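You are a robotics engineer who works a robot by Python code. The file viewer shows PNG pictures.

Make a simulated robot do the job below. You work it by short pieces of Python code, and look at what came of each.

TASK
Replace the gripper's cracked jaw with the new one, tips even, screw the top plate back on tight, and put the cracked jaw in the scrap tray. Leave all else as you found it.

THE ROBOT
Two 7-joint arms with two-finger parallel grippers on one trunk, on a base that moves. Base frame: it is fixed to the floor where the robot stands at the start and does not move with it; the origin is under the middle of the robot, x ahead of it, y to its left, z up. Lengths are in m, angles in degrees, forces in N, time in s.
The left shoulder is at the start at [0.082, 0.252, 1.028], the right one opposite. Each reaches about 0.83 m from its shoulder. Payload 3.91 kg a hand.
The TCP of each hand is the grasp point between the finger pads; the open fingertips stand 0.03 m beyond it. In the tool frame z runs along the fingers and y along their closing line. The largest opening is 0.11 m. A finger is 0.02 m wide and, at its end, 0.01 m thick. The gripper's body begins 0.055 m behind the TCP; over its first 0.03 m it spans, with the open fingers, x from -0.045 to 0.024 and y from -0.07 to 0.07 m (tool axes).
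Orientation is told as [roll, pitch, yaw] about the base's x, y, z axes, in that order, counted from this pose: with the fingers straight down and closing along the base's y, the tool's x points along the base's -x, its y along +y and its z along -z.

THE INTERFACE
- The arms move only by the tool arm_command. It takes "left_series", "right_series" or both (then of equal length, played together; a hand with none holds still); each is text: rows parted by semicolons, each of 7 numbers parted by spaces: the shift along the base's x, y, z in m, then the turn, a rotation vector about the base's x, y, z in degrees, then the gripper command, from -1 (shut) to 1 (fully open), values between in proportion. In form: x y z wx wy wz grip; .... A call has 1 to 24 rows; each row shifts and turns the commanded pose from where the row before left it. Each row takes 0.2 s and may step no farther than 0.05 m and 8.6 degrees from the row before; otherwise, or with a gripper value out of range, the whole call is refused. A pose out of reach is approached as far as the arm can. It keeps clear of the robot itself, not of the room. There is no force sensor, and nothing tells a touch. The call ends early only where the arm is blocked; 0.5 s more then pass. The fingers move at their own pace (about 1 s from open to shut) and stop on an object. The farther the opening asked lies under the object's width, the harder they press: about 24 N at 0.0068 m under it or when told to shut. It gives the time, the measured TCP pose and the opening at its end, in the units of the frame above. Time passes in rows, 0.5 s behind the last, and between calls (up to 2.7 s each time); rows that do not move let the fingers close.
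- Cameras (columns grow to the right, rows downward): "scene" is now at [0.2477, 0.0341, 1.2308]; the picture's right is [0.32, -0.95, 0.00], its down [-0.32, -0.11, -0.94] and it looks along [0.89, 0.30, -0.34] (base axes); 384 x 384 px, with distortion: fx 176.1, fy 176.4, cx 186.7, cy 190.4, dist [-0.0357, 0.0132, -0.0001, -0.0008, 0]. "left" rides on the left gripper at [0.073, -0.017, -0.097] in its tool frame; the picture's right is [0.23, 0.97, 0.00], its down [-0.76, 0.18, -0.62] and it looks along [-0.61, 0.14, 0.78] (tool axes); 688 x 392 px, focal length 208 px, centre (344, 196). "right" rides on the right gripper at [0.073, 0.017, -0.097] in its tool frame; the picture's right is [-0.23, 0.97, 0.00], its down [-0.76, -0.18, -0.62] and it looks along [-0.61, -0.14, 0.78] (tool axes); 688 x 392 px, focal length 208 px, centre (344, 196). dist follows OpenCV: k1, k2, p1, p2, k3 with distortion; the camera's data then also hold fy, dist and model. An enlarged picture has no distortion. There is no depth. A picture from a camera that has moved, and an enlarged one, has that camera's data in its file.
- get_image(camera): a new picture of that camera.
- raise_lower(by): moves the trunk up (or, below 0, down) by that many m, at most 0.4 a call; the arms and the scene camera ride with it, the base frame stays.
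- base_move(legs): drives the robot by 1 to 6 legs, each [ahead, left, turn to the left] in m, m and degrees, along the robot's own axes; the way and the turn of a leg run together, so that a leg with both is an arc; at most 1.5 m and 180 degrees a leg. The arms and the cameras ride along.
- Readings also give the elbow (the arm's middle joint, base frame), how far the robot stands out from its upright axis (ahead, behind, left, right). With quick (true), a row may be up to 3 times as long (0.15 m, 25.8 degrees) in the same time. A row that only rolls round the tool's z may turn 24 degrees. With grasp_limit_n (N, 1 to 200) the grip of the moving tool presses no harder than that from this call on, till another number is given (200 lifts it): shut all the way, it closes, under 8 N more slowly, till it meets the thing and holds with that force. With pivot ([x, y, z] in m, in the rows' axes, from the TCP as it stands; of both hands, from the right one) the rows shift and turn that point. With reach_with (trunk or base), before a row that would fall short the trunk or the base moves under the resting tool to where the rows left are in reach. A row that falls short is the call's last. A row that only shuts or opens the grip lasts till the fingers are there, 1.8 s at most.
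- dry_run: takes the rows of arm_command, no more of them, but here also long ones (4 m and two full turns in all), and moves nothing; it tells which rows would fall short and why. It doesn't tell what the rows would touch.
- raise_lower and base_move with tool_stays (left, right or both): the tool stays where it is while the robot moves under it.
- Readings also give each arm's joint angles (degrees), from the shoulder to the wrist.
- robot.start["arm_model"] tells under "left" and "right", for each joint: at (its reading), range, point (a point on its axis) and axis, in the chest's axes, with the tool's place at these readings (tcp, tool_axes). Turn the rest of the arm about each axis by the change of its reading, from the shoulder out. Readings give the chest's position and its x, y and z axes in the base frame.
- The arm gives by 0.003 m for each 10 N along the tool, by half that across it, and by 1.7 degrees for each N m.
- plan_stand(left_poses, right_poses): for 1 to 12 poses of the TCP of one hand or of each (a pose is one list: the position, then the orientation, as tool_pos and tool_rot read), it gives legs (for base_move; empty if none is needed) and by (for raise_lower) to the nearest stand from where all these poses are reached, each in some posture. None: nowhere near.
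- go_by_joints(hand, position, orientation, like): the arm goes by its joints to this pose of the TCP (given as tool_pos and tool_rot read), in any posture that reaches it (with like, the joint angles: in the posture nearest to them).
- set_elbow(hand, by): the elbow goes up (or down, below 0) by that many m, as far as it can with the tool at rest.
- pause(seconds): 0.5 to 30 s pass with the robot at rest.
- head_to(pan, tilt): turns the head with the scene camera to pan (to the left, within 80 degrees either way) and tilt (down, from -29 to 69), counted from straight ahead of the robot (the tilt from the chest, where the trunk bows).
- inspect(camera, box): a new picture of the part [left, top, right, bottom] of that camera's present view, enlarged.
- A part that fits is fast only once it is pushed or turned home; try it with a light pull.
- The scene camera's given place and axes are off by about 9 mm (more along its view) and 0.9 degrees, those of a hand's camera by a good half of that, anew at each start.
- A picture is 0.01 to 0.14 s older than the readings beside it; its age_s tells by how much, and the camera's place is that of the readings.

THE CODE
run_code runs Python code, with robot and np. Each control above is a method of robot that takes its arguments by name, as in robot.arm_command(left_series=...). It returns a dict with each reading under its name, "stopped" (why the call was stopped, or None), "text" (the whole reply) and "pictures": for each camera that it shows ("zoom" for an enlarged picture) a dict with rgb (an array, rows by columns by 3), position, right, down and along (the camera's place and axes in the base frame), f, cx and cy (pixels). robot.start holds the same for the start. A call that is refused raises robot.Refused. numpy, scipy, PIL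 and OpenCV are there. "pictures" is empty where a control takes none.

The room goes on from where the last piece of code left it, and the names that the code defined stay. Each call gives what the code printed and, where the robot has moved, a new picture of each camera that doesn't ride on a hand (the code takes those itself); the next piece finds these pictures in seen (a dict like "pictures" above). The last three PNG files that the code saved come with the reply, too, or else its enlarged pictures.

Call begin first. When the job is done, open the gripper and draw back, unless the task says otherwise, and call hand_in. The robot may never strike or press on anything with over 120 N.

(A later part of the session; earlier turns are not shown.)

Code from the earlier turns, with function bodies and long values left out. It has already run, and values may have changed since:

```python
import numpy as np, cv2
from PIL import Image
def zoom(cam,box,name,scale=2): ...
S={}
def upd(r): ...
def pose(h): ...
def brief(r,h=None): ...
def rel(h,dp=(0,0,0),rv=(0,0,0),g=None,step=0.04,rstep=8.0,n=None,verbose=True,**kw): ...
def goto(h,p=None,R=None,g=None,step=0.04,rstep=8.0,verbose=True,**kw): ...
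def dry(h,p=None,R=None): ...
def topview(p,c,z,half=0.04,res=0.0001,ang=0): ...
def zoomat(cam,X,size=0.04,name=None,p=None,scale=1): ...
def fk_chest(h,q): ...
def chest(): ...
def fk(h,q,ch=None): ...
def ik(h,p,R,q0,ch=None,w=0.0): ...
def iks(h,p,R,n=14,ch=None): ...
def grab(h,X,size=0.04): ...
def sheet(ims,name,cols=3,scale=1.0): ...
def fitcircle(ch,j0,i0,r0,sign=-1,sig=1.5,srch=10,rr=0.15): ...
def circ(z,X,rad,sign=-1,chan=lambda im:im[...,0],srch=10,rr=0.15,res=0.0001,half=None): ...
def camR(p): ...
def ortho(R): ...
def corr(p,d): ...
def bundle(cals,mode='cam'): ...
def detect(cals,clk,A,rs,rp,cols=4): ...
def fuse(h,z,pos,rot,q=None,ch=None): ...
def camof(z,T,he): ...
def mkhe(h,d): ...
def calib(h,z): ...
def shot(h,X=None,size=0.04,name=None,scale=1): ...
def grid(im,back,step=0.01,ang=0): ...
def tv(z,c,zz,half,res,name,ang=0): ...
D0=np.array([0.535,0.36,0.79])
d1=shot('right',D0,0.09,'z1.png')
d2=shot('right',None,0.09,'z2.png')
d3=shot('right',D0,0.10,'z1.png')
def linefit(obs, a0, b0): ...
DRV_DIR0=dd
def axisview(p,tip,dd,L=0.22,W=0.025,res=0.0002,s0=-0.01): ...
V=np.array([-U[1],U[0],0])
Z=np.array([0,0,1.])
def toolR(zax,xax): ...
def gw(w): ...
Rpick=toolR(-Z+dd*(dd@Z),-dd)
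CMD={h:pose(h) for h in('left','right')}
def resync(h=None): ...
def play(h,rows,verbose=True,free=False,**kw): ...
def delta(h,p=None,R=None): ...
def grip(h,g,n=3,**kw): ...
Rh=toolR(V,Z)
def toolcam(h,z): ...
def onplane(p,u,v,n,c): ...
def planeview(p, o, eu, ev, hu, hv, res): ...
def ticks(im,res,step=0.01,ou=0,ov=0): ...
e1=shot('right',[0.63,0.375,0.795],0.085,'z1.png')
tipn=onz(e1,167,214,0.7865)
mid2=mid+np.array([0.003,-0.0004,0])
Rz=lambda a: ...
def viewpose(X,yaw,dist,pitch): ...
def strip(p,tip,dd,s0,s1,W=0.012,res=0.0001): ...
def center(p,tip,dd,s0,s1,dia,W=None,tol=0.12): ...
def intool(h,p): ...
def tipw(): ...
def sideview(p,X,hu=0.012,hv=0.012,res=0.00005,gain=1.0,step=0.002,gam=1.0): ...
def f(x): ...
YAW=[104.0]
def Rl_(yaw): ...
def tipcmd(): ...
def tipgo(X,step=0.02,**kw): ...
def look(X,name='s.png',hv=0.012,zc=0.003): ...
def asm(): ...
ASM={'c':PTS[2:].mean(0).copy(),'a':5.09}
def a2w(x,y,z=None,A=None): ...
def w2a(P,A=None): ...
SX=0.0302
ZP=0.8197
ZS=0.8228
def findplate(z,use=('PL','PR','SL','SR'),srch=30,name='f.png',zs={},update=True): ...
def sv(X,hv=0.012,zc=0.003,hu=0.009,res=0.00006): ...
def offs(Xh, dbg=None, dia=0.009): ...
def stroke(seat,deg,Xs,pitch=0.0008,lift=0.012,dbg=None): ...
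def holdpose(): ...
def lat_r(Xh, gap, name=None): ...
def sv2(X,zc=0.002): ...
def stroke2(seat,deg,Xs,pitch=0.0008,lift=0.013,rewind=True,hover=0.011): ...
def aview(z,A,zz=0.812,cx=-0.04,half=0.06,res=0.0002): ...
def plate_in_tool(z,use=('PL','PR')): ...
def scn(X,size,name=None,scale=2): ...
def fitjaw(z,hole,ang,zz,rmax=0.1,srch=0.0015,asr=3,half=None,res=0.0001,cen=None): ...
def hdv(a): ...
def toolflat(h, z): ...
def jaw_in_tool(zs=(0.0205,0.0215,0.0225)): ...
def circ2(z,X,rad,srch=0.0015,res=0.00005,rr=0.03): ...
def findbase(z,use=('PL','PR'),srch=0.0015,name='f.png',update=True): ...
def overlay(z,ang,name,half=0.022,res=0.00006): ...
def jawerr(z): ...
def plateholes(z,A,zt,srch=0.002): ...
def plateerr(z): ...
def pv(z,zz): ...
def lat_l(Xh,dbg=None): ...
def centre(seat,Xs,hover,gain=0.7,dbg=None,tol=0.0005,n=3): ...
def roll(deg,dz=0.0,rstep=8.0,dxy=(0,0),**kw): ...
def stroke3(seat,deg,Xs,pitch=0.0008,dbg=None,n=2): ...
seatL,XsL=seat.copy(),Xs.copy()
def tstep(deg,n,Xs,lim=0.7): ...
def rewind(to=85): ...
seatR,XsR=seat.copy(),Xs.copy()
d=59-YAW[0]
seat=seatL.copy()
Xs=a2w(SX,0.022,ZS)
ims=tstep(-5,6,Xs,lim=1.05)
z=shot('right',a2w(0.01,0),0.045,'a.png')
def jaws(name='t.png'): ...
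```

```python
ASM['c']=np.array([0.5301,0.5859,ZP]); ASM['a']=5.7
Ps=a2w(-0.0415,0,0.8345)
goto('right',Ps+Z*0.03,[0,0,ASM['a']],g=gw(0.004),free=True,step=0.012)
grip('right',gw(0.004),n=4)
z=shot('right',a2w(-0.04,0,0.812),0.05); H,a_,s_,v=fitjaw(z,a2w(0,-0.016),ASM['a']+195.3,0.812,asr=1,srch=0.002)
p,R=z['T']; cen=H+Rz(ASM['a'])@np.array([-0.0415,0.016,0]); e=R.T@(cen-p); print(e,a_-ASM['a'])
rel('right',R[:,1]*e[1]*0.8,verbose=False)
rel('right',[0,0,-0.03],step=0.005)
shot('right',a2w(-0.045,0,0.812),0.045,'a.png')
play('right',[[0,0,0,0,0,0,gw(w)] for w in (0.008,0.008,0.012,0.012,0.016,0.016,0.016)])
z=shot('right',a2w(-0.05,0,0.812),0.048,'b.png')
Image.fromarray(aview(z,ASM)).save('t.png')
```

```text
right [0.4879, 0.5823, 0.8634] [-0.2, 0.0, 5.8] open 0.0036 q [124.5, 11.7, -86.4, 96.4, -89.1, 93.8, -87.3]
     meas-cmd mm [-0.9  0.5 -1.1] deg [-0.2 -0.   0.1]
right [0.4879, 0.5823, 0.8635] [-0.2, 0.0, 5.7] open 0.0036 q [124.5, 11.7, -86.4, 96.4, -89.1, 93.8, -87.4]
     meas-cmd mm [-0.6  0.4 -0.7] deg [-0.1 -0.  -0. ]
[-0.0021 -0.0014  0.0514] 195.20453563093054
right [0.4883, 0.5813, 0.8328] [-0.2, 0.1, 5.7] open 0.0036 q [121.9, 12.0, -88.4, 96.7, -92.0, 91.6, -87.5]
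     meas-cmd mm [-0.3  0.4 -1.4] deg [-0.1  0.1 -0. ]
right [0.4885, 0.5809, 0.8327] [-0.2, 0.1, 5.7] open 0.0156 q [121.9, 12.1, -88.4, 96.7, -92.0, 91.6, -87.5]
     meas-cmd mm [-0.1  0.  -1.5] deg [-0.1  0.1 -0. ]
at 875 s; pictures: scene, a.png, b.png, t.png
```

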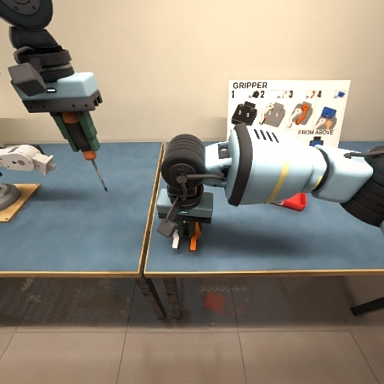

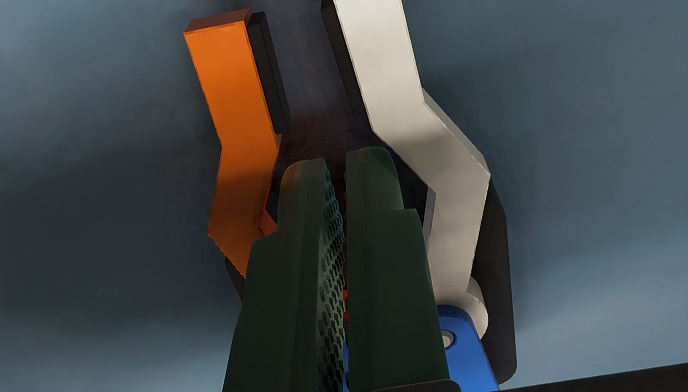

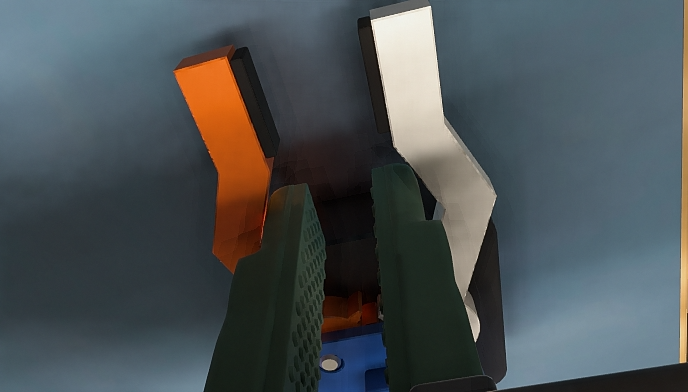

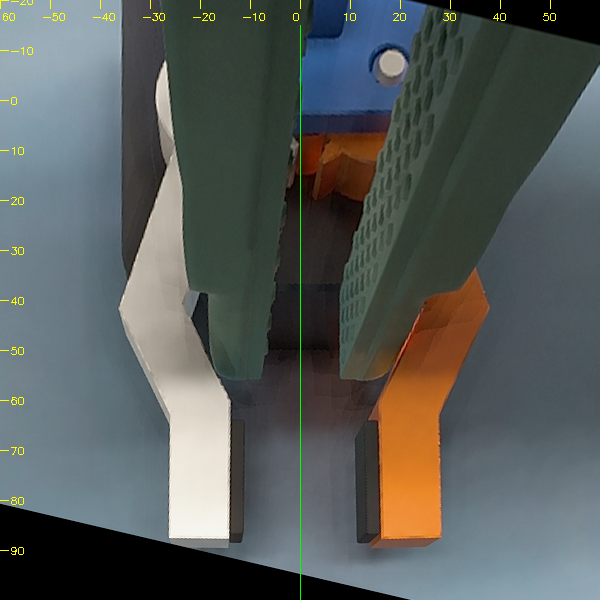

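```python
grip('right',gw(0.004),n=4)
rel('right',[0,0,0.03],step=0.006)
goto('right',a2w(-0.035,0,0.90),[0,0,ASM['a']],free=True,step=0.02,g=1)
grip('right',1)
zj,Aj=jaws()
```

```text
right [0.4885, 0.581, 0.8326] [-0.2, 0.1, 5.7] open 0.0032 q [121.9, 12.0, -88.4, 96.7, -92.0, 91.6, -87.5]
     meas-cmd mm [-0.1  0.1 -1.6] deg [-0.1  0.1 -0. ]
right [0.4898, 0.5798, 0.8638] [-0.2, 0.1, 5.7] open 0.0032 q [124.3, 12.0, -86.2, 96.5, -89.3, 94.0, -87.5]
     meas-cmd mm [ 1.2 -1.1 -0.4] deg [-0.1  0.1 -0. ]
right [0.4951, 0.583, 0.8993] [-0.1, 0.1, 5.7] open 0.11 q [127.3, 11.3, -83.5, 94.2, -86.3, 96.9, -88.9]
     meas-cmd mm [-0.2  0.6 -0.7] deg [-0.1  0.1  0. ]
right [0.495, 0.583, 0.8989] [-0.1, 0.1, 5.8] open 0.11 q [127.3, 11.3, -83.5, 94.2, -86.3, 96.9, -88.8]
     meas-cmd mm [-0.2  0.4 -0.9] deg [-0.1  0.1  0.1]
asm [0.5301 0.5862] 5.7 res mm [0.17 0.17 0.15 0.21]
orange [  0.04   -16.5373] 199.1422399511221 3.69885982434287
at 879 s; pictures: scene, t.png
```

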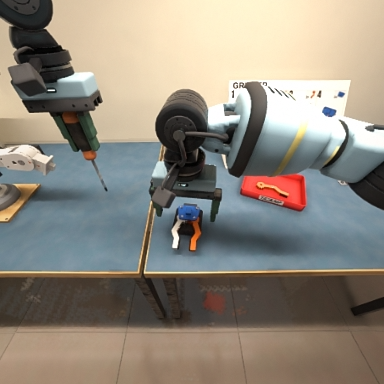

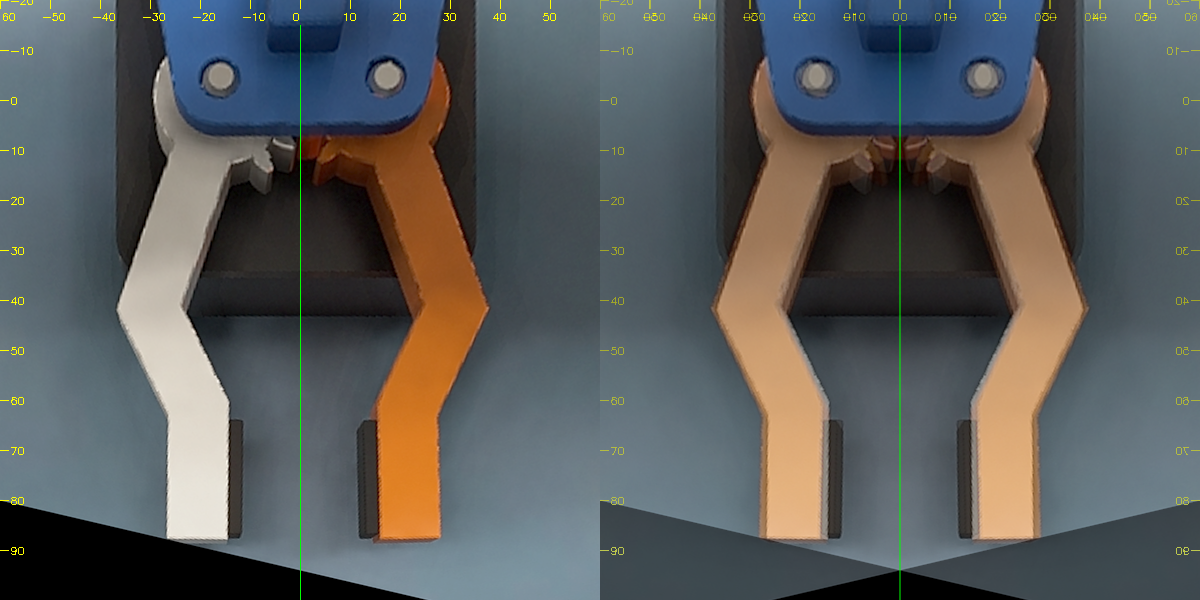

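```python
def unwrap(p,tip,dd,s0=0.10,s1=0.205,rad=0.016,res=0.00012):
    up=Z-dd*(dd@Z); up/=np.linalg.norm(up); side=np.cross(up,dd)
    ss=np.arange(s0,s1,res); th=np.arange(-1.7,1.7,res/rad); Sg,Tg=np.meshgrid(ss,th)
    X=tip-Sg[...,None]*dd+rad*(np.cos(Tg)[...,None]*up+np.sin(Tg)[...,None]*side); d=X-p['position']; zz=d@p['along']
    u=p['cx']+p['f']*(d@p['right'])/zz; v=p['cy']+p['f']*(d@p['down'])/zz
    im=cv2.remap(p['rgb'],u.astype(np.float32),v.astype(np.float32),cv2.INTER_CUBIC).astype(float)
    m=np.median(im[len(th)//3:2*len(th)//3,300:650]); return np.clip((im/m-0.55)*280,0,255).astype(np.uint8)
tip0=np.array([0.5826,0.2795,0.785]); dn1=tipn-mid2; dn1/=np.linalg.norm(dn1)
sheet([unwrap(d1,tip0,DRV_DIR0),unwrap(d3,tip0,DRV_DIR0),unwrap(e1,tipn-[0,0,0.0015],dn1)],'s.png',1,0.8)
```

```text
at 879 s; pictures: s.png
```

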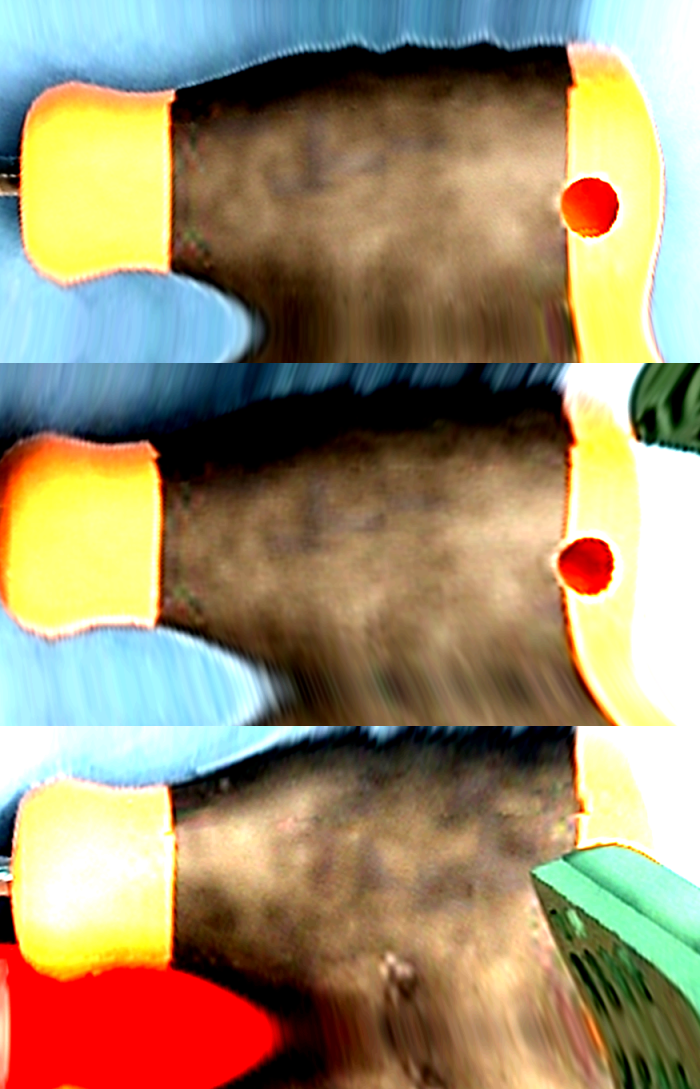

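```python
goto('right',[0.53,0.42,0.98],[0,0,0],free=True,g=gw(0.055))
r=upd(robot.base_move(legs=[[0.02,-0.13,0]])); print(r['text']); resync()
Ph=np.array([0.577,0.372,0.975])
print(dry('right',Ph,Rh)); 
goto('right',Ph,Rh,step=0.02,rstep=6,free=True); print(S['right_elbow'])
rel('left',rv=[0,0,-180],rstep=20,free=True); YAW[0]=-166.2
Pl=np.array([0.556,0.458,0.985])
print(dry('left',Pl,[0,0,YAW[0]]))
goto('left',Pl+Z*0.04,[0,0,YAW[0]],step=0.02,free=True); goto('left',Pl,[0,0,YAW[0]],step=0.012,free=True)
zoom('scene',[140,110,260,230],'z1.png');
```

```text
right [0.5301, 0.4189, 0.9799] [0.1, -0.1, 0.4] open 0.0553 q [138.6, 37.8, -82.0, 107.6, -74.0, 102.1, -94.4]
     meas-cmd mm [ 0.1 -1.1 -0.1] deg [ 0.1 -0.1  0.4]
clock: 883.2
left_tool_pos: [0.5708, 0.6789, 1.0316]
left_tool_rot: [-0.4, 0.0, 14.0]
left_opening: 0.0289
left_joint angles: [146.0, 36.8, -88.5, 85.3, 106.7, -105.2, 51.5]
left_elbow: [0.3186, 0.8348, 1.1306]
right_tool_pos: [0.5792, 0.2981, 0.9803]
right_tool_rot: [0.1, 0.0, 0.4]
right_opening: 0.0553
right_joint angles: [138.4, 37.8, -82.0, 107.6, -74.2, 102.0, -94.4]
right_elbow: [0.5298, 0.0014, 1.0976]
trunk travel left (down, up): [-0.285, 0.229]
robot x, y, heading: [0.082, 0.3407, 13.5]
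stands out: [0.607, 0.318, 0.496, 0.499]
chest position: [0.1484, 0.3545, 1.0358]
chest axes: [[0.802, 0.1943, -0.5648], [-0.2353, 0.9719, 0.0002], [0.549, 0.1327, 0.8252]]
head pan, tilt: [0.0, 45.0]
every row is in reach
right [0.5794, 0.3703, 0.9743] [-139.3, 89.8, 144.8] open 0.0553 q [96.4, 53.0, -63.5, 111.4, -25.7, 37.9, -75.3]
     meas-cmd mm [ 2.4 -1.7 -0.7] deg [0.1 0.2 0.3]
[0.4774, -0.0835, 0.9336]
left [0.5713, 0.6792, 1.0317] [-0.2, -0.1, -165.7] open 0.0289 q [143.5, 36.3, -85.2, 85.0, 104.4, -107.4, -127.8]
     meas-cmd mm [0.5 0.3 0.1] deg [-0.2  0.   0.3]
every row is in reach
left [0.5563, 0.4576, 1.0234] [0.0, 0.0, -166.2] open 0.0289 q [146.0, 11.7, -85.0, 85.3, 110.6, -100.6, -103.2]
     meas-cmd mm [ 0.3 -0.4 -1.6] deg [-0. -0. -0.]
left [0.5573, 0.4568, 0.9833] [0.0, 0.0, -166.2] open 0.0289 q [142.1, 12.6, -86.4, 89.0, 107.3, -97.5, -101.6]
     meas-cmd mm [ 1.3 -1.2 -1.7] deg [-0.  0. -0.]
at 894 s; pictures: scene, z1.png
```

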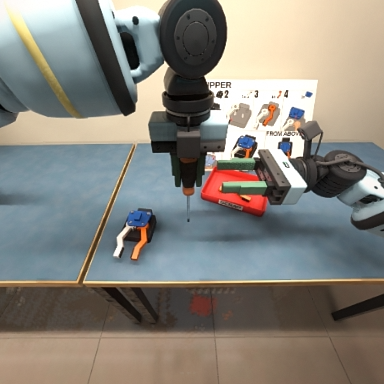

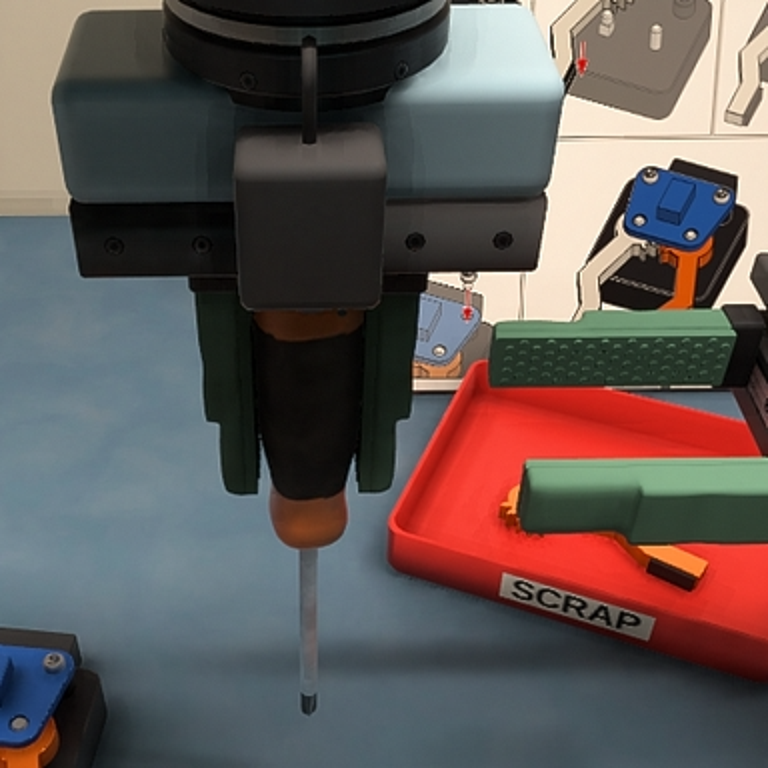

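```python
pl_,Rl2=CMD['left']; tgt=pl_-V*0.0165
goto('right',tgt-V*0.05,Rh,step=0.01,free=True)
goto('right',tgt-V*0.025,Rh,step=0.008,free=True)
goto('right',tgt,Rh,step=0.006,free=True)
pr,Rr=pose('right'); print('axis in right tool',Rr.T@(pose('left')[0]-pr))
grip('right',-1)
shot('right',None,name='a.png'); zoom('scene',[140,110,260,230],'z1.png');
```

```text
right [0.5732, 0.3937, 0.9851] [-113.8, 89.8, 169.8] open 0.0553 q [99.5, 50.4, -65.4, 112.2, -28.2, 34.1, -71.4]
     meas-cmd mm [0.9 0.6 0.6] deg [ 0.   0.2 -0.2]
right [0.5666, 0.4178, 0.9842] [-116.3, 89.8, 167.3] open 0.0553 q [101.0, 47.1, -67.4, 112.1, -30.5, 30.8, -69.6]
     meas-cmd mm [ 0.3  0.5 -0.3] deg [ 0.   0.2 -0.2]
right [0.5595, 0.4419, 0.9846] [-137.7, 89.8, 145.8] open 0.0553 q [103.4, 44.0, -70.7, 111.8, -30.9, 27.3, -69.2]
     meas-cmd mm [-0.8  0.3  0.1] deg [ 0.1  0.2 -0.3]
axis in right tool [-0.0011  0.0013  0.015 ]
right [0.5599, 0.442, 0.9843] [-139.2, 89.9, 144.4] open 0.0325 q [103.4, 44.0, -70.7, 111.7, -31.0, 27.3, -69.3]
     meas-cmd mm [-0.2  0.3 -0.2] deg [ 0.   0.  -0.1]
at 899 s; pictures: scene, a.png, z1.png
```

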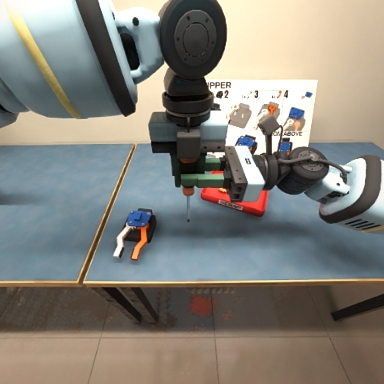

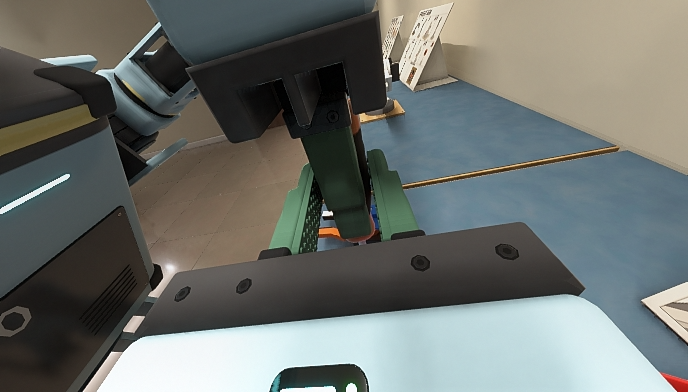

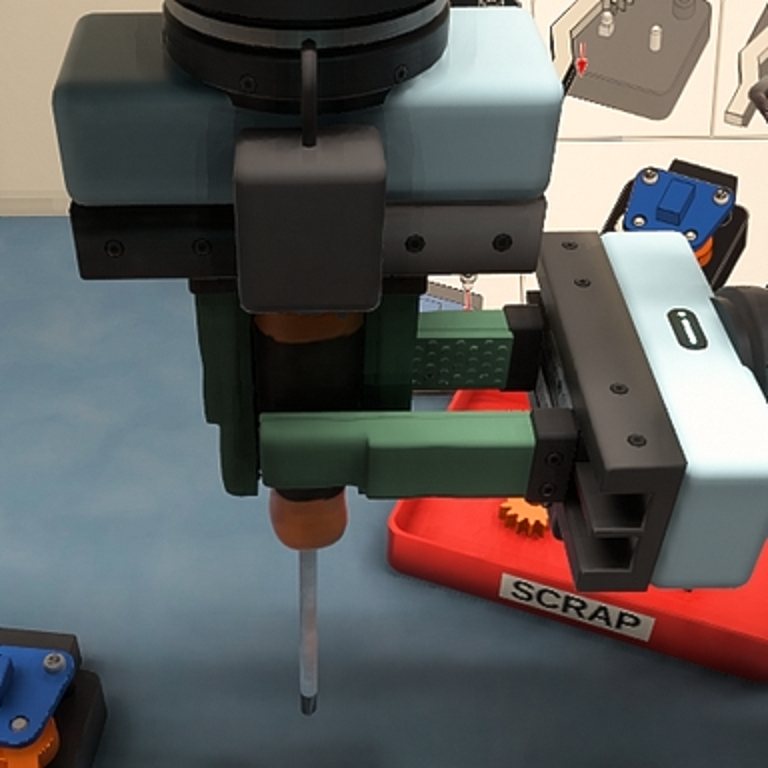

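```python
grip('left',gw(0.036)); grip('left',gw(0.05))
rel('left',[0,0,0.09],step=0.012); print(S['right_opening'])
goto('left',[0.50,0.75,1.05],step=0.03,g=1,free=True)
rel('left',rv=[0,0,180],rstep=20,free=True)
dd=DRV_DIR0; Cg=tip0-0.156*dd; Pp=Cg-Rpick[:,2]*0.0158; print(Pp)
print(dry('right',Pp+Z*0.09,Rpick))
goto('right',Pp+Z*0.09,Rpick,step=0.008,rstep=3.5,free=True)
goto('right',Pp+Z*0.012,Rpick,step=0.008,free=True)
z=shot('right',None,name='a.png'); zoom('scene',[175,190,275,280],'z1.png');
```

```text
left [0.5573, 0.4569, 0.9831] [0.0, 0.0, -166.2] open 0.0361 q [142.0, 12.6, -86.4, 89.1, 107.3, -97.5, -101.6]
     meas-cmd mm [ 0.9 -0.7 -1.4] deg [-0.  0. -0.]
left [0.5574, 0.4569, 0.9831] [0.0, 0.0, -166.2] open 0.0499 q [142.0, 12.6, -86.4, 89.0, 107.3, -97.5, -101.6]
     meas-cmd mm [ 1.  -0.7 -1.4] deg [-0.  0. -0.]
left [0.5572, 0.4574, 1.0743] [0.0, 0.0, -166.2] open 0.0499 q [149.9, 9.7, -82.6, 79.0, 113.4, -105.4, -105.6]
     meas-cmd mm [ 0.8 -0.2 -0.2] deg [-0.  0. -0.]
0.0325
left [0.5003, 0.7507, 1.0499] [0.0, 0.0, -166.3] open 0.1097 q [148.4, 51.6, -85.8, 95.7, 108.2, -111.0, -131.8]
     meas-cmd mm [ 0.3  0.7 -0.1] deg [ 0.  -0.  -0.1]
left [0.5017, 0.7503, 1.0508] [0.2, -0.1, 14.1] open 0.1097 q [160.0, 50.9, -101.7, 95.6, 113.6, -104.0, 45.8]
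     meas-cmd mm [1.6 0.1 0.8] deg [ 0.2 -0.   0.3]
[0.4951 0.4069 0.8116]
every row is in reach
right [0.4943, 0.4083, 0.901] [0.1, 4.0, -55.7] open 0.0325 q [154.0, 18.9, -110.1, 113.0, -65.0, 67.7, -26.1]
     meas-cmd mm [-0.8  1.4 -0.6] deg [ 0.1 -0.1 -0.2]
right [0.4941, 0.4073, 0.8223] [0.1, 4.0, -55.7] open 0.0325 q [146.6, 16.8, -115.9, 114.3, -75.3, 60.9, -21.8]
     meas-cmd mm [-1.   0.4 -1.3] deg [ 0.1 -0.1 -0.2]
at 916 s; pictures: scene, a.png, z1.png
```

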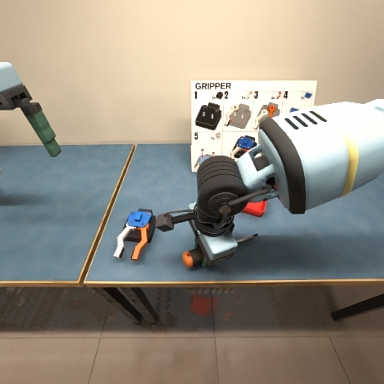

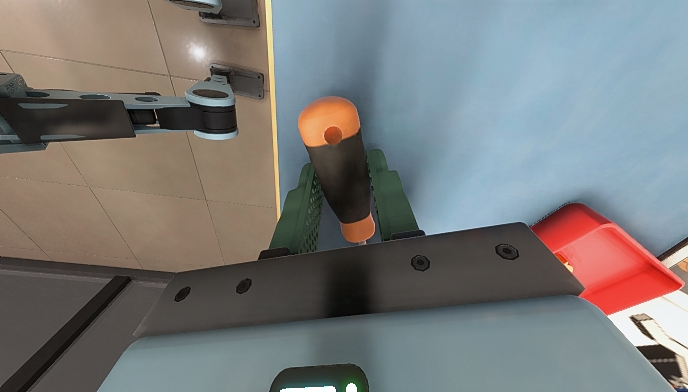

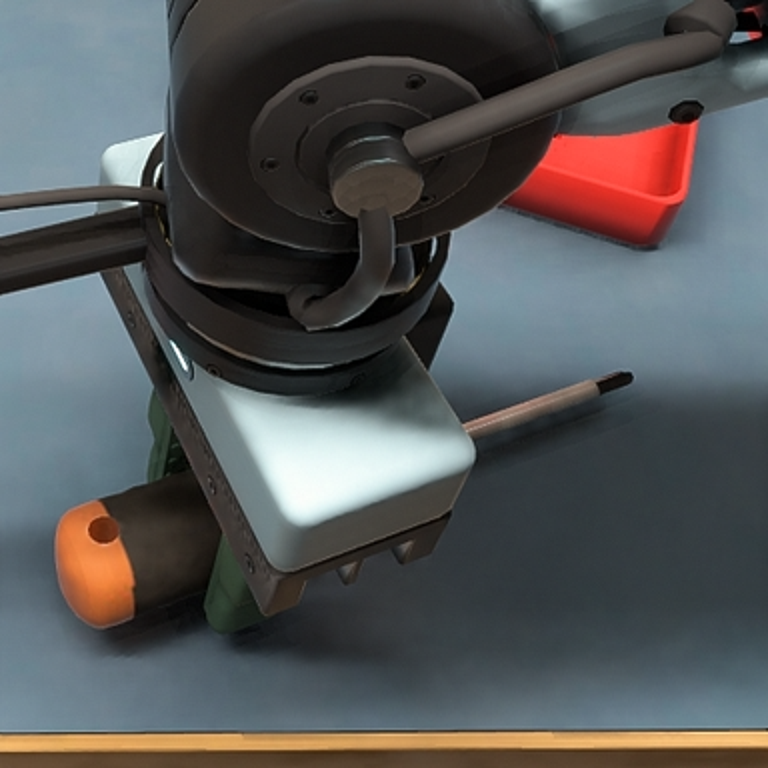

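```python
rel('right',[0,0,-0.006],step=0.002)
for k in range(5):
    r=rel('right',[0,0,-0.0015],step=0.0008)
    if r['e'][2]>0.0005: break
grip('right',gw(0.037),n=4); grip('right',gw(0.05),n=4)
upd(robot.pause(seconds=2)); a1=shot('right',None)['rgb']; upd(robot.pause(seconds=2)); a2=shot('right',None,name='a.png')['rgb']
print(np.abs(a1[60:240,280:400].astype(int)-a2[60:240,280:400]).mean())
rel('right',[0,0,0.04],step=0.008)
goto('right',[0.56,0.40,0.92],[0,0,30],free=True,g=1)
z=shot('right',D0,0.09,'b.png')
sheet([d1['rgb'],z['rgb']],'b.png',1)
sheet([unwrap(d1,tip0,DRV_DIR0),unwrap(z,tip0,DRV_DIR0)],'s.png',1,0.8)
```

```text
right [0.4939, 0.4061, 0.8158] [0.0, 4.0, -55.7] open 0.0325 q [146.0, 16.6, -116.4, 114.1, -76.0, 60.5, -21.5]
     meas-cmd mm [-0.9 -0.9 -1.4] deg [-0.   0.  -0.1]
right [0.4946, 0.4074, 0.8152] [0.1, 4.0, -55.7] open 0.0325 q [145.8, 16.5, -116.5, 114.1, -76.3, 60.3, -21.5]
     meas-cmd mm [-0.2  0.4 -0.5] deg [ 0.1 -0.  -0.1]
right [0.4952, 0.4069, 0.8136] [0.0, 4.0, -55.7] open 0.0325 q [145.7, 16.5, -116.6, 114.1, -76.5, 60.2, -21.4]
     meas-cmd mm [ 0.4 -0.1 -0.6] deg [-0.   0.  -0.1]
right [0.4952, 0.4072, 0.8119] [0.0, 4.0, -55.7] open 0.0325 q [145.5, 16.4, -116.7, 114.1, -76.7, 60.1, -21.3]
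     meas-cmd mm [ 0.4  0.2 -0.8] deg [-0.   0.  -0.1]
right [0.4952, 0.4074, 0.8114] [0.1, 3.8, -55.7] open 0.0325 q [145.5, 16.2, -116.8, 114.0, -76.8, 60.2, -21.2]
     meas-cmd mm [0.4 0.4 0.2] deg [-0.1 -0.2 -0.1]
right [0.495, 0.408, 0.8119] [0.1, 3.8, -55.7] open 0.0325 q [145.5, 16.2, -116.8, 113.9, -76.8, 60.2, -21.2]
     meas-cmd mm [0.2 1.  2.2] deg [-0.1 -0.2 -0.1]
right [0.4945, 0.4075, 0.8114] [0.0, 3.6, -55.7] open 0.0368 q [145.4, 16.1, -116.8, 114.0, -76.9, 60.2, -21.1]
     meas-cmd mm [-0.3  0.5  1.7] deg [-0.3 -0.2 -0.1]
right [0.4961, 0.4096, 0.8105] [0.2, 3.6, -55.6] open 0.0491 q [145.5, 16.1, -116.8, 113.8, -77.0, 60.2, -21.1]
     meas-cmd mm [1.3 2.6 0.8] deg [-0.2 -0.4 -0. ]
11.38513888888889
right [0.4937, 0.4085, 0.8497] [0.1, 3.6, -55.7] open 0.0498 q [149.3, 17.5, -113.7, 114.2, -71.8, 63.6, -23.0]
     meas-cmd mm [-1.1  1.5  0. ] deg [-0.3 -0.3 -0.1]
right [0.5599, 0.402, 0.9186] [0.3, 0.0, 30.4] open 0.1102 q [146.5, 21.0, -101.5, 101.5, -70.4, 82.7, -119.5]
     meas-cmd mm [-0.1  2.  -1.4] deg [0.3 0.2 0.4]
at 931 s; pictures: scene, a.png, b.png, s.png
```

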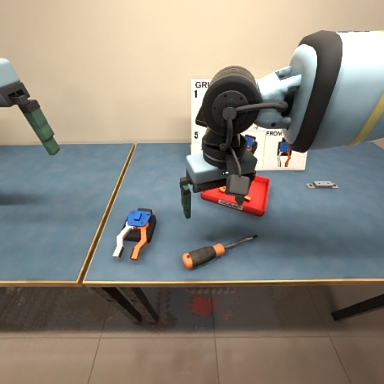

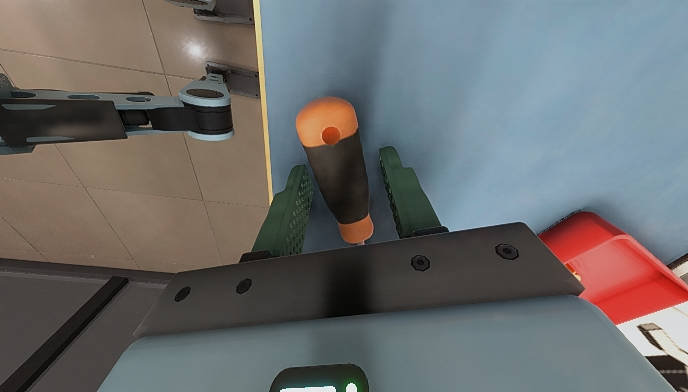

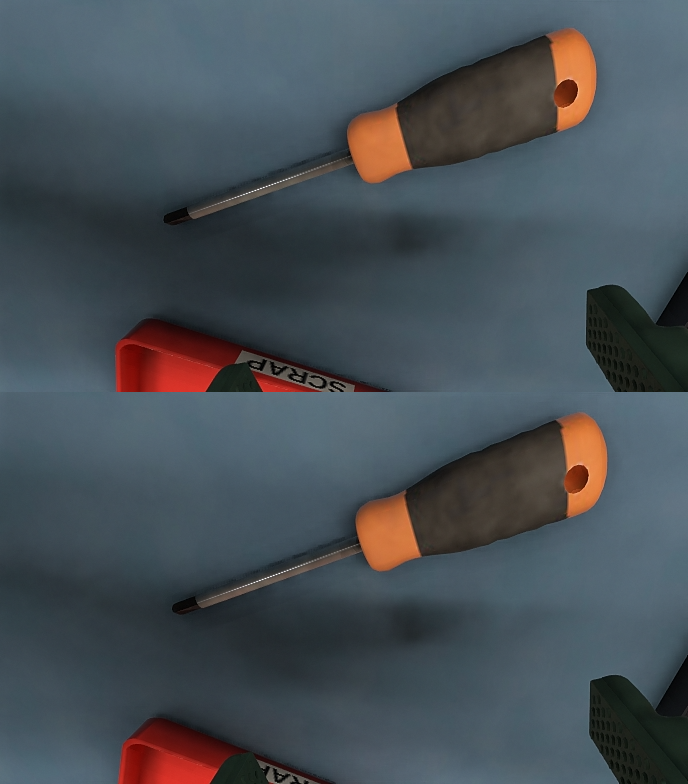

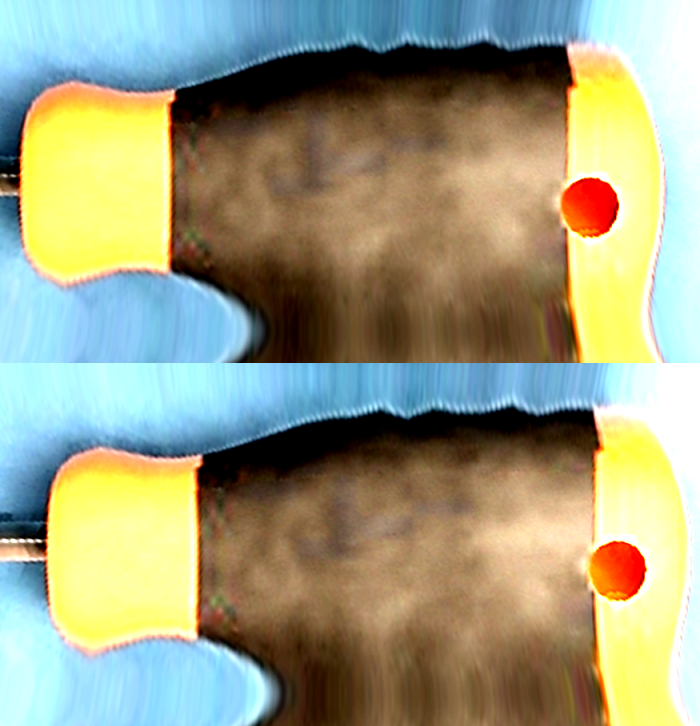

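```python
goto('right',[0.5299,0.3003,0.8994],[0,0,-40.2],free=True)
t1=shot('right',None); t1z=shot('right',D0,0.12)
ia,back=topview(d2,[0.72,0.35],0.806,0.125,0.0004); ib,_=topview(t1,[0.72,0.35],0.806,0.125,0.0004)
Image.fromarray(np.hstack([grid(ia,back,0.02),grid(ib,back,0.02)])).save('t.png')
```

```text
right [0.5297, 0.3002, 0.8994] [0.0, -0.4, -40.4] open 0.1102 q [151.2, 37.1, -109.4, 121.6, -73.0, 77.4, -47.2]
     meas-cmd mm [-0.2 -0.1  0. ] deg [-0.3 -0.3 -0.2]
at 933 s; pictures: scene, t.png
```

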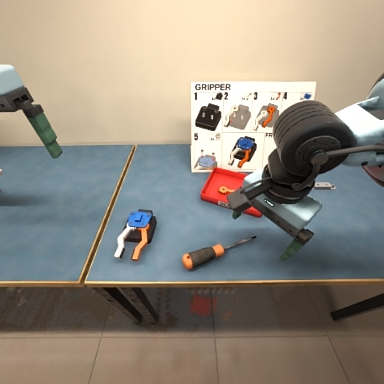

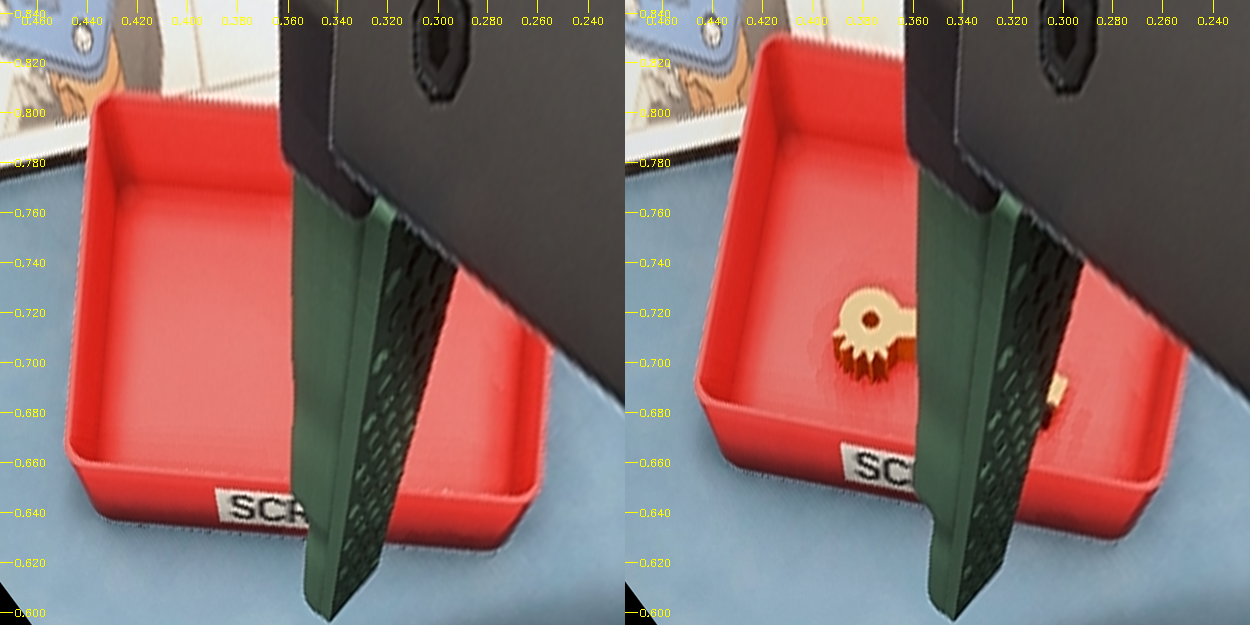

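```python
Tg=np.array([0.6645,0.3535,0.8245])
goto('right',Tg+Z*0.06,[0,0,-101],free=True,g=gw(0.024))
goto('right',Tg+Z*0.022,[0,0,-101],free=True,step=0.012)
z=shot('right',Tg-Z*0.017,0.05,'a.png'); tv(z,Tg,0.808,0.04,0.00015,'t.png');
```

```text
right [0.6649, 0.3556, 0.8848] [-0.4, -0.3, -100.9] open 0.0243 q [145.4, 23.1, -113.8, 86.3, -68.7, 77.4, -8.8]
     meas-cmd mm [0.4 2.1 0.3] deg [-0.2  0.4  0.1]
right [0.6655, 0.3552, 0.8461] [-0.3, -0.2, -100.8] open 0.0243 q [143.3, 22.6, -116.6, 87.1, -70.5, 73.1, -8.2]
     meas-cmd mm [ 1.   1.7 -0.4] deg [-0.1  0.3  0.2]
at 936 s; pictures: scene, a.png, t.png
```

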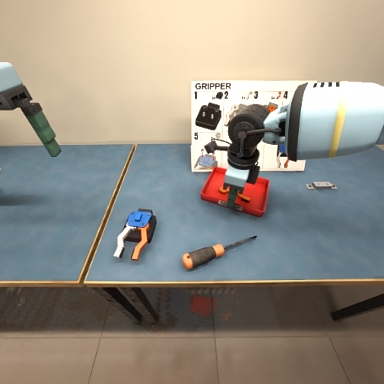

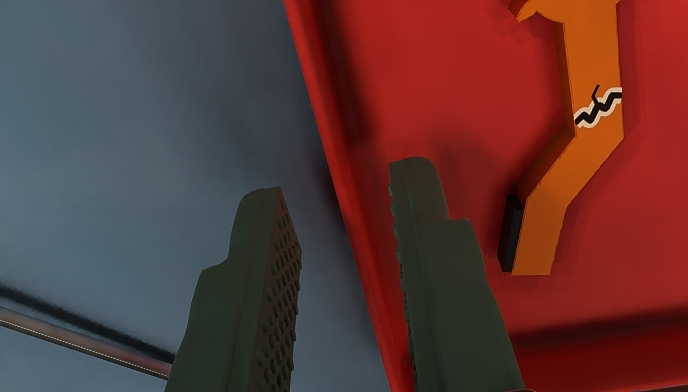

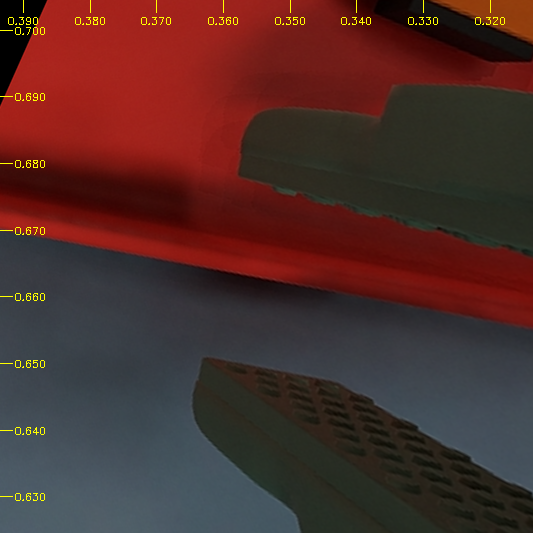

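```python
rel('right',[-0.0005,0,-0.022],step=0.005)
play('right',[[0,0,0,0,0,0,gw(w)] for w in (0.016,0.012,0.008,0.004,0.004)],grasp_limit_n=7)
grip('right',-1,n=3,grasp_limit_n=7)
rel('right',[-0.0138,0.002,0.0003],rv=[0,0,6.5],n=10,grasp_limit_n=7)
grip('right',gw(0.008),grasp_limit_n=200); grip('right',gw(0.022))
rel('right',[0,0,0.06],step=0.01)
goto('right',[0.5299,0.3003,0.8994],[0,0,-40.2],free=True,g=1)
t1=shot('right',None)
ib,_=topview(t1,[0.72,0.35],0.806,0.125,0.0004)
Image.fromarray(np.hstack([grid(ia,back,0.02),grid(ib,back,0.02)])).save('t.png')
```

```text
right [0.664, 0.3542, 0.8242] [-0.3, -0.1, -100.9] open 0.0243 q [141.3, 22.5, -117.3, 87.4, -72.2, 71.2, -7.6]
     meas-cmd mm [-0.3  0.2 -0.2] deg [0.  0.2 0. ]
right [0.664, 0.3542, 0.8242] [-0.2, -0.1, -100.8] open 0.0038 q [141.3, 22.5, -117.3, 87.4, -72.2, 71.2, -7.6]
     meas-cmd mm [-0.3  0.2 -0.2] deg [-0.   0.1  0.1]
right [0.664, 0.3542, 0.8242] [-0.2, -0.1, -100.8] open 0.0024 q [141.3, 22.5, -117.3, 87.4, -72.2, 71.2, -7.6]
     meas-cmd mm [-0.3  0.2 -0.2] deg [-0.   0.1  0.1]
right [0.6498, 0.3556, 0.824] [-0.1, -0.2, -94.4] open 0.0029 q [141.6, 23.0, -116.7, 90.8, -73.5, 71.0, -10.7]
     meas-cmd mm [-0.7 -0.4 -0.7] deg [-0.1  0.   0. ]
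right [0.6498, 0.3556, 0.824] [-0.1, -0.2, -94.4] open 0.0073 q [141.6, 23.0, -116.7, 90.8, -73.5, 71.0, -10.7]
     meas-cmd mm [-0.7 -0.4 -0.7] deg [-0.1  0.   0. ]
right [0.6499, 0.3555, 0.824] [-0.1, -0.2, -94.4] open 0.0223 q [141.6, 23.0, -116.7, 90.8, -73.5, 71.0, -10.7]
     meas-cmd mm [-0.6 -0.5 -0.7] deg [-0.1  0.   0. ]
right [0.6497, 0.3554, 0.884] [-0.1, -0.2, -94.4] open 0.0223 q [145.6, 23.7, -113.7, 90.2, -69.8, 76.4, -12.0]
     meas-cmd mm [-0.8 -0.6 -0.7] deg [-0.1  0.   0. ]
right [0.5284, 0.3001, 0.8978] [0.3, -0.2, -40.0] open 0.1097 q [150.5, 37.6, -109.0, 122.0, -73.6, 77.4, -47.3]
     meas-cmd mm [-1.5 -0.2 -1.6] deg [ 0.1 -0.3  0.2]
at 949 s; pictures: scene, t.png
```

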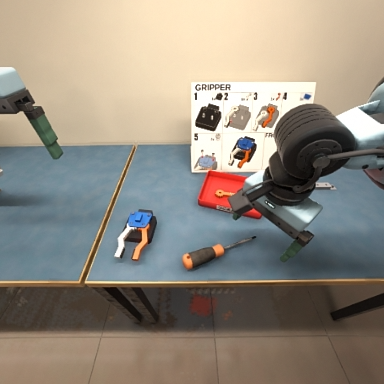

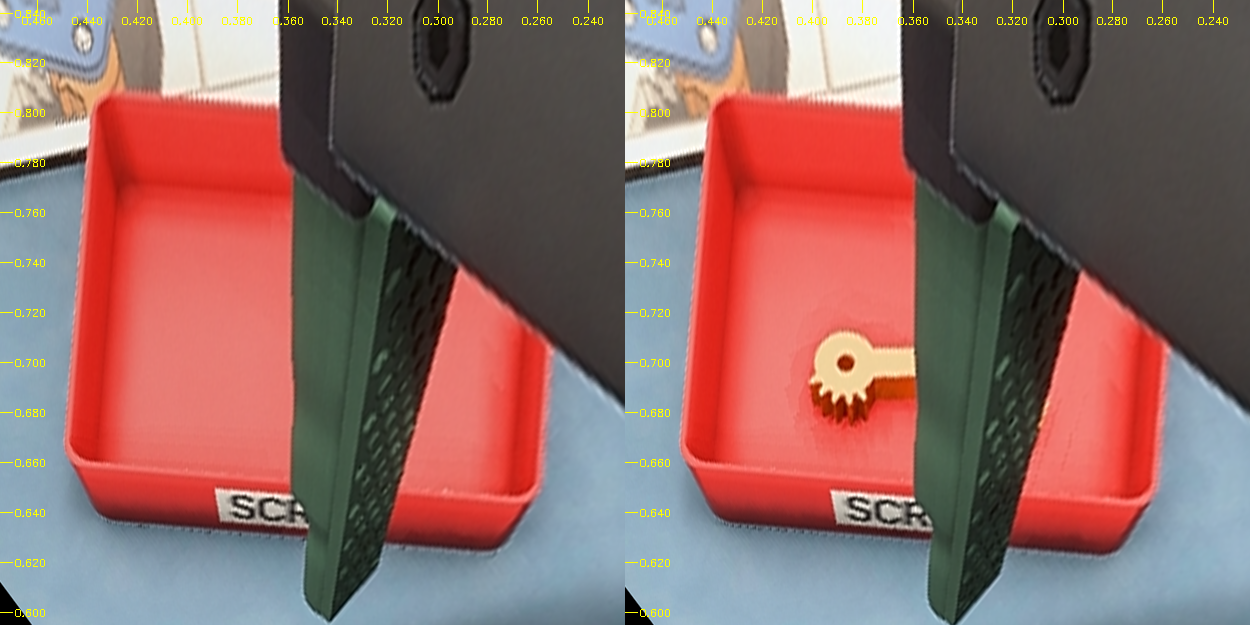

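```python
goto('right',[0.53,0.25,1.0],[0,0,-10],free=True)
goto('right',[0.54,0.12,1.05],[0,0,0],free=True)
upd(robot.pause(seconds=3)); brief({'text':''})
zoom('scene',[104,198,168,262],'z1.png'); zoom('scene',[175,160,345,290],'z2.png');
```

```text
right [0.529, 0.2507, 1.0003] [0.0, -0.2, -10.0] open 0.1097 q [154.5, 46.9, -95.4, 120.0, -63.8, 94.3, -83.3]
     meas-cmd mm [-1.   0.7  0.3] deg [-0.  -0.2  0. ]
right [0.5387, 0.1191, 1.0501] [0.3, 0.0, -0.1] open 0.1097 q [157.0, 66.6, -89.7, 118.7, -62.3, 109.6, -109.2]
     meas-cmd mm [-1.3 -0.9  0.1] deg [ 0.3 -0.  -0.1]
left [0.5015, 0.7501, 1.0507] [0.2, -0.2, 13.7] open 0.1097 q [157.6, 51.4, -100.8, 96.5, 112.4, -103.4, 45.9]
right [0.5397, 0.1196, 1.0496] [0.2, 0.0, -0.1] open 0.1097 q [157.0, 66.4, -89.7, 118.7, -62.4, 109.6, -109.0]
at 954 s; pictures: scene, z1.png, z2.png
```

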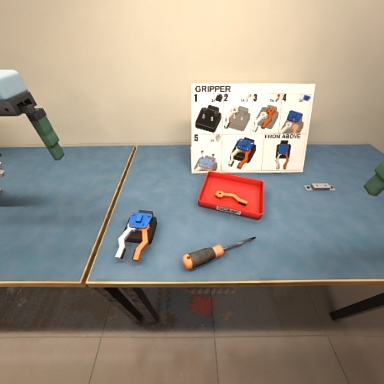

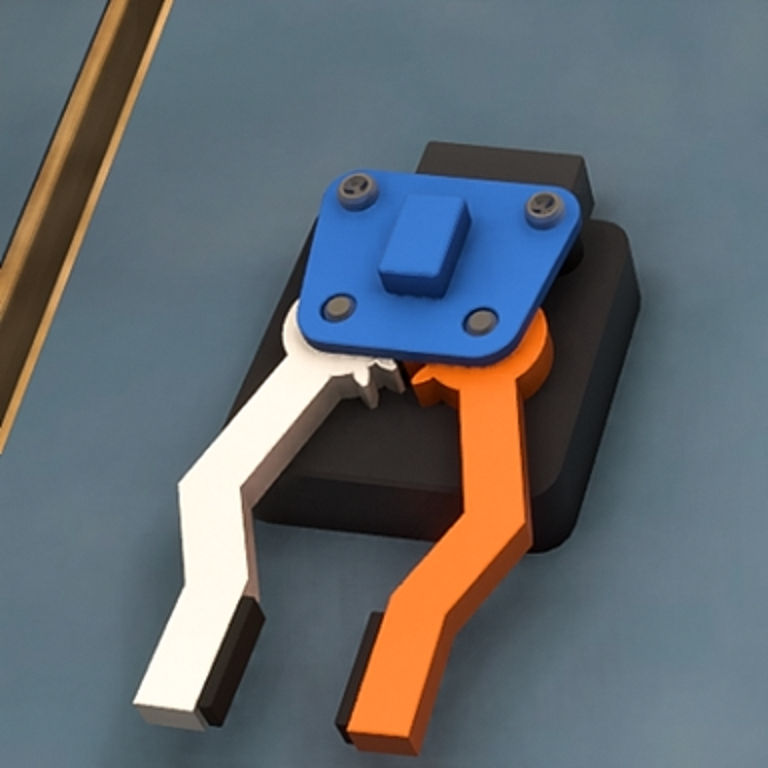

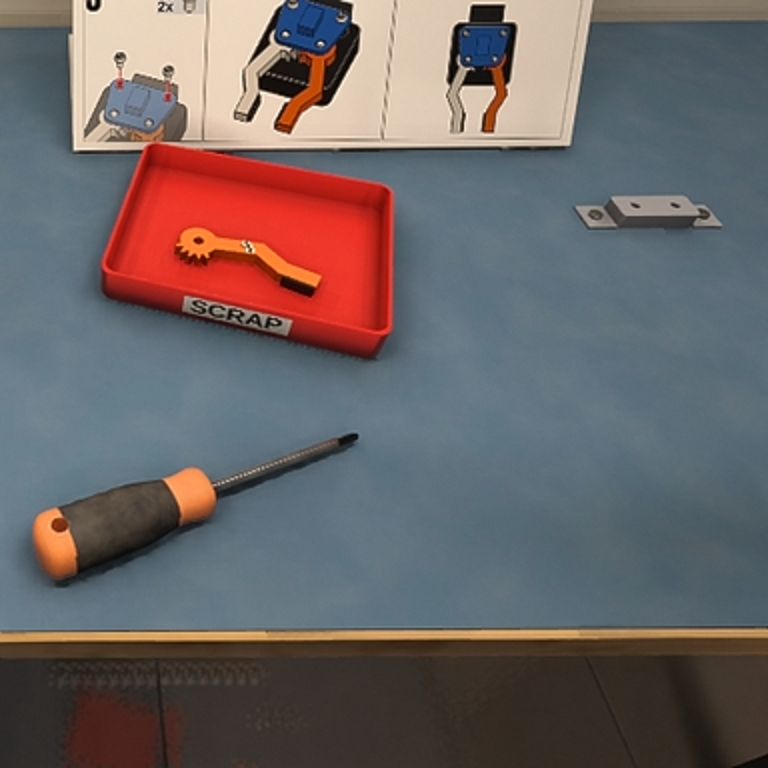

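Request:
hand_in()

```text
Handed in.
```

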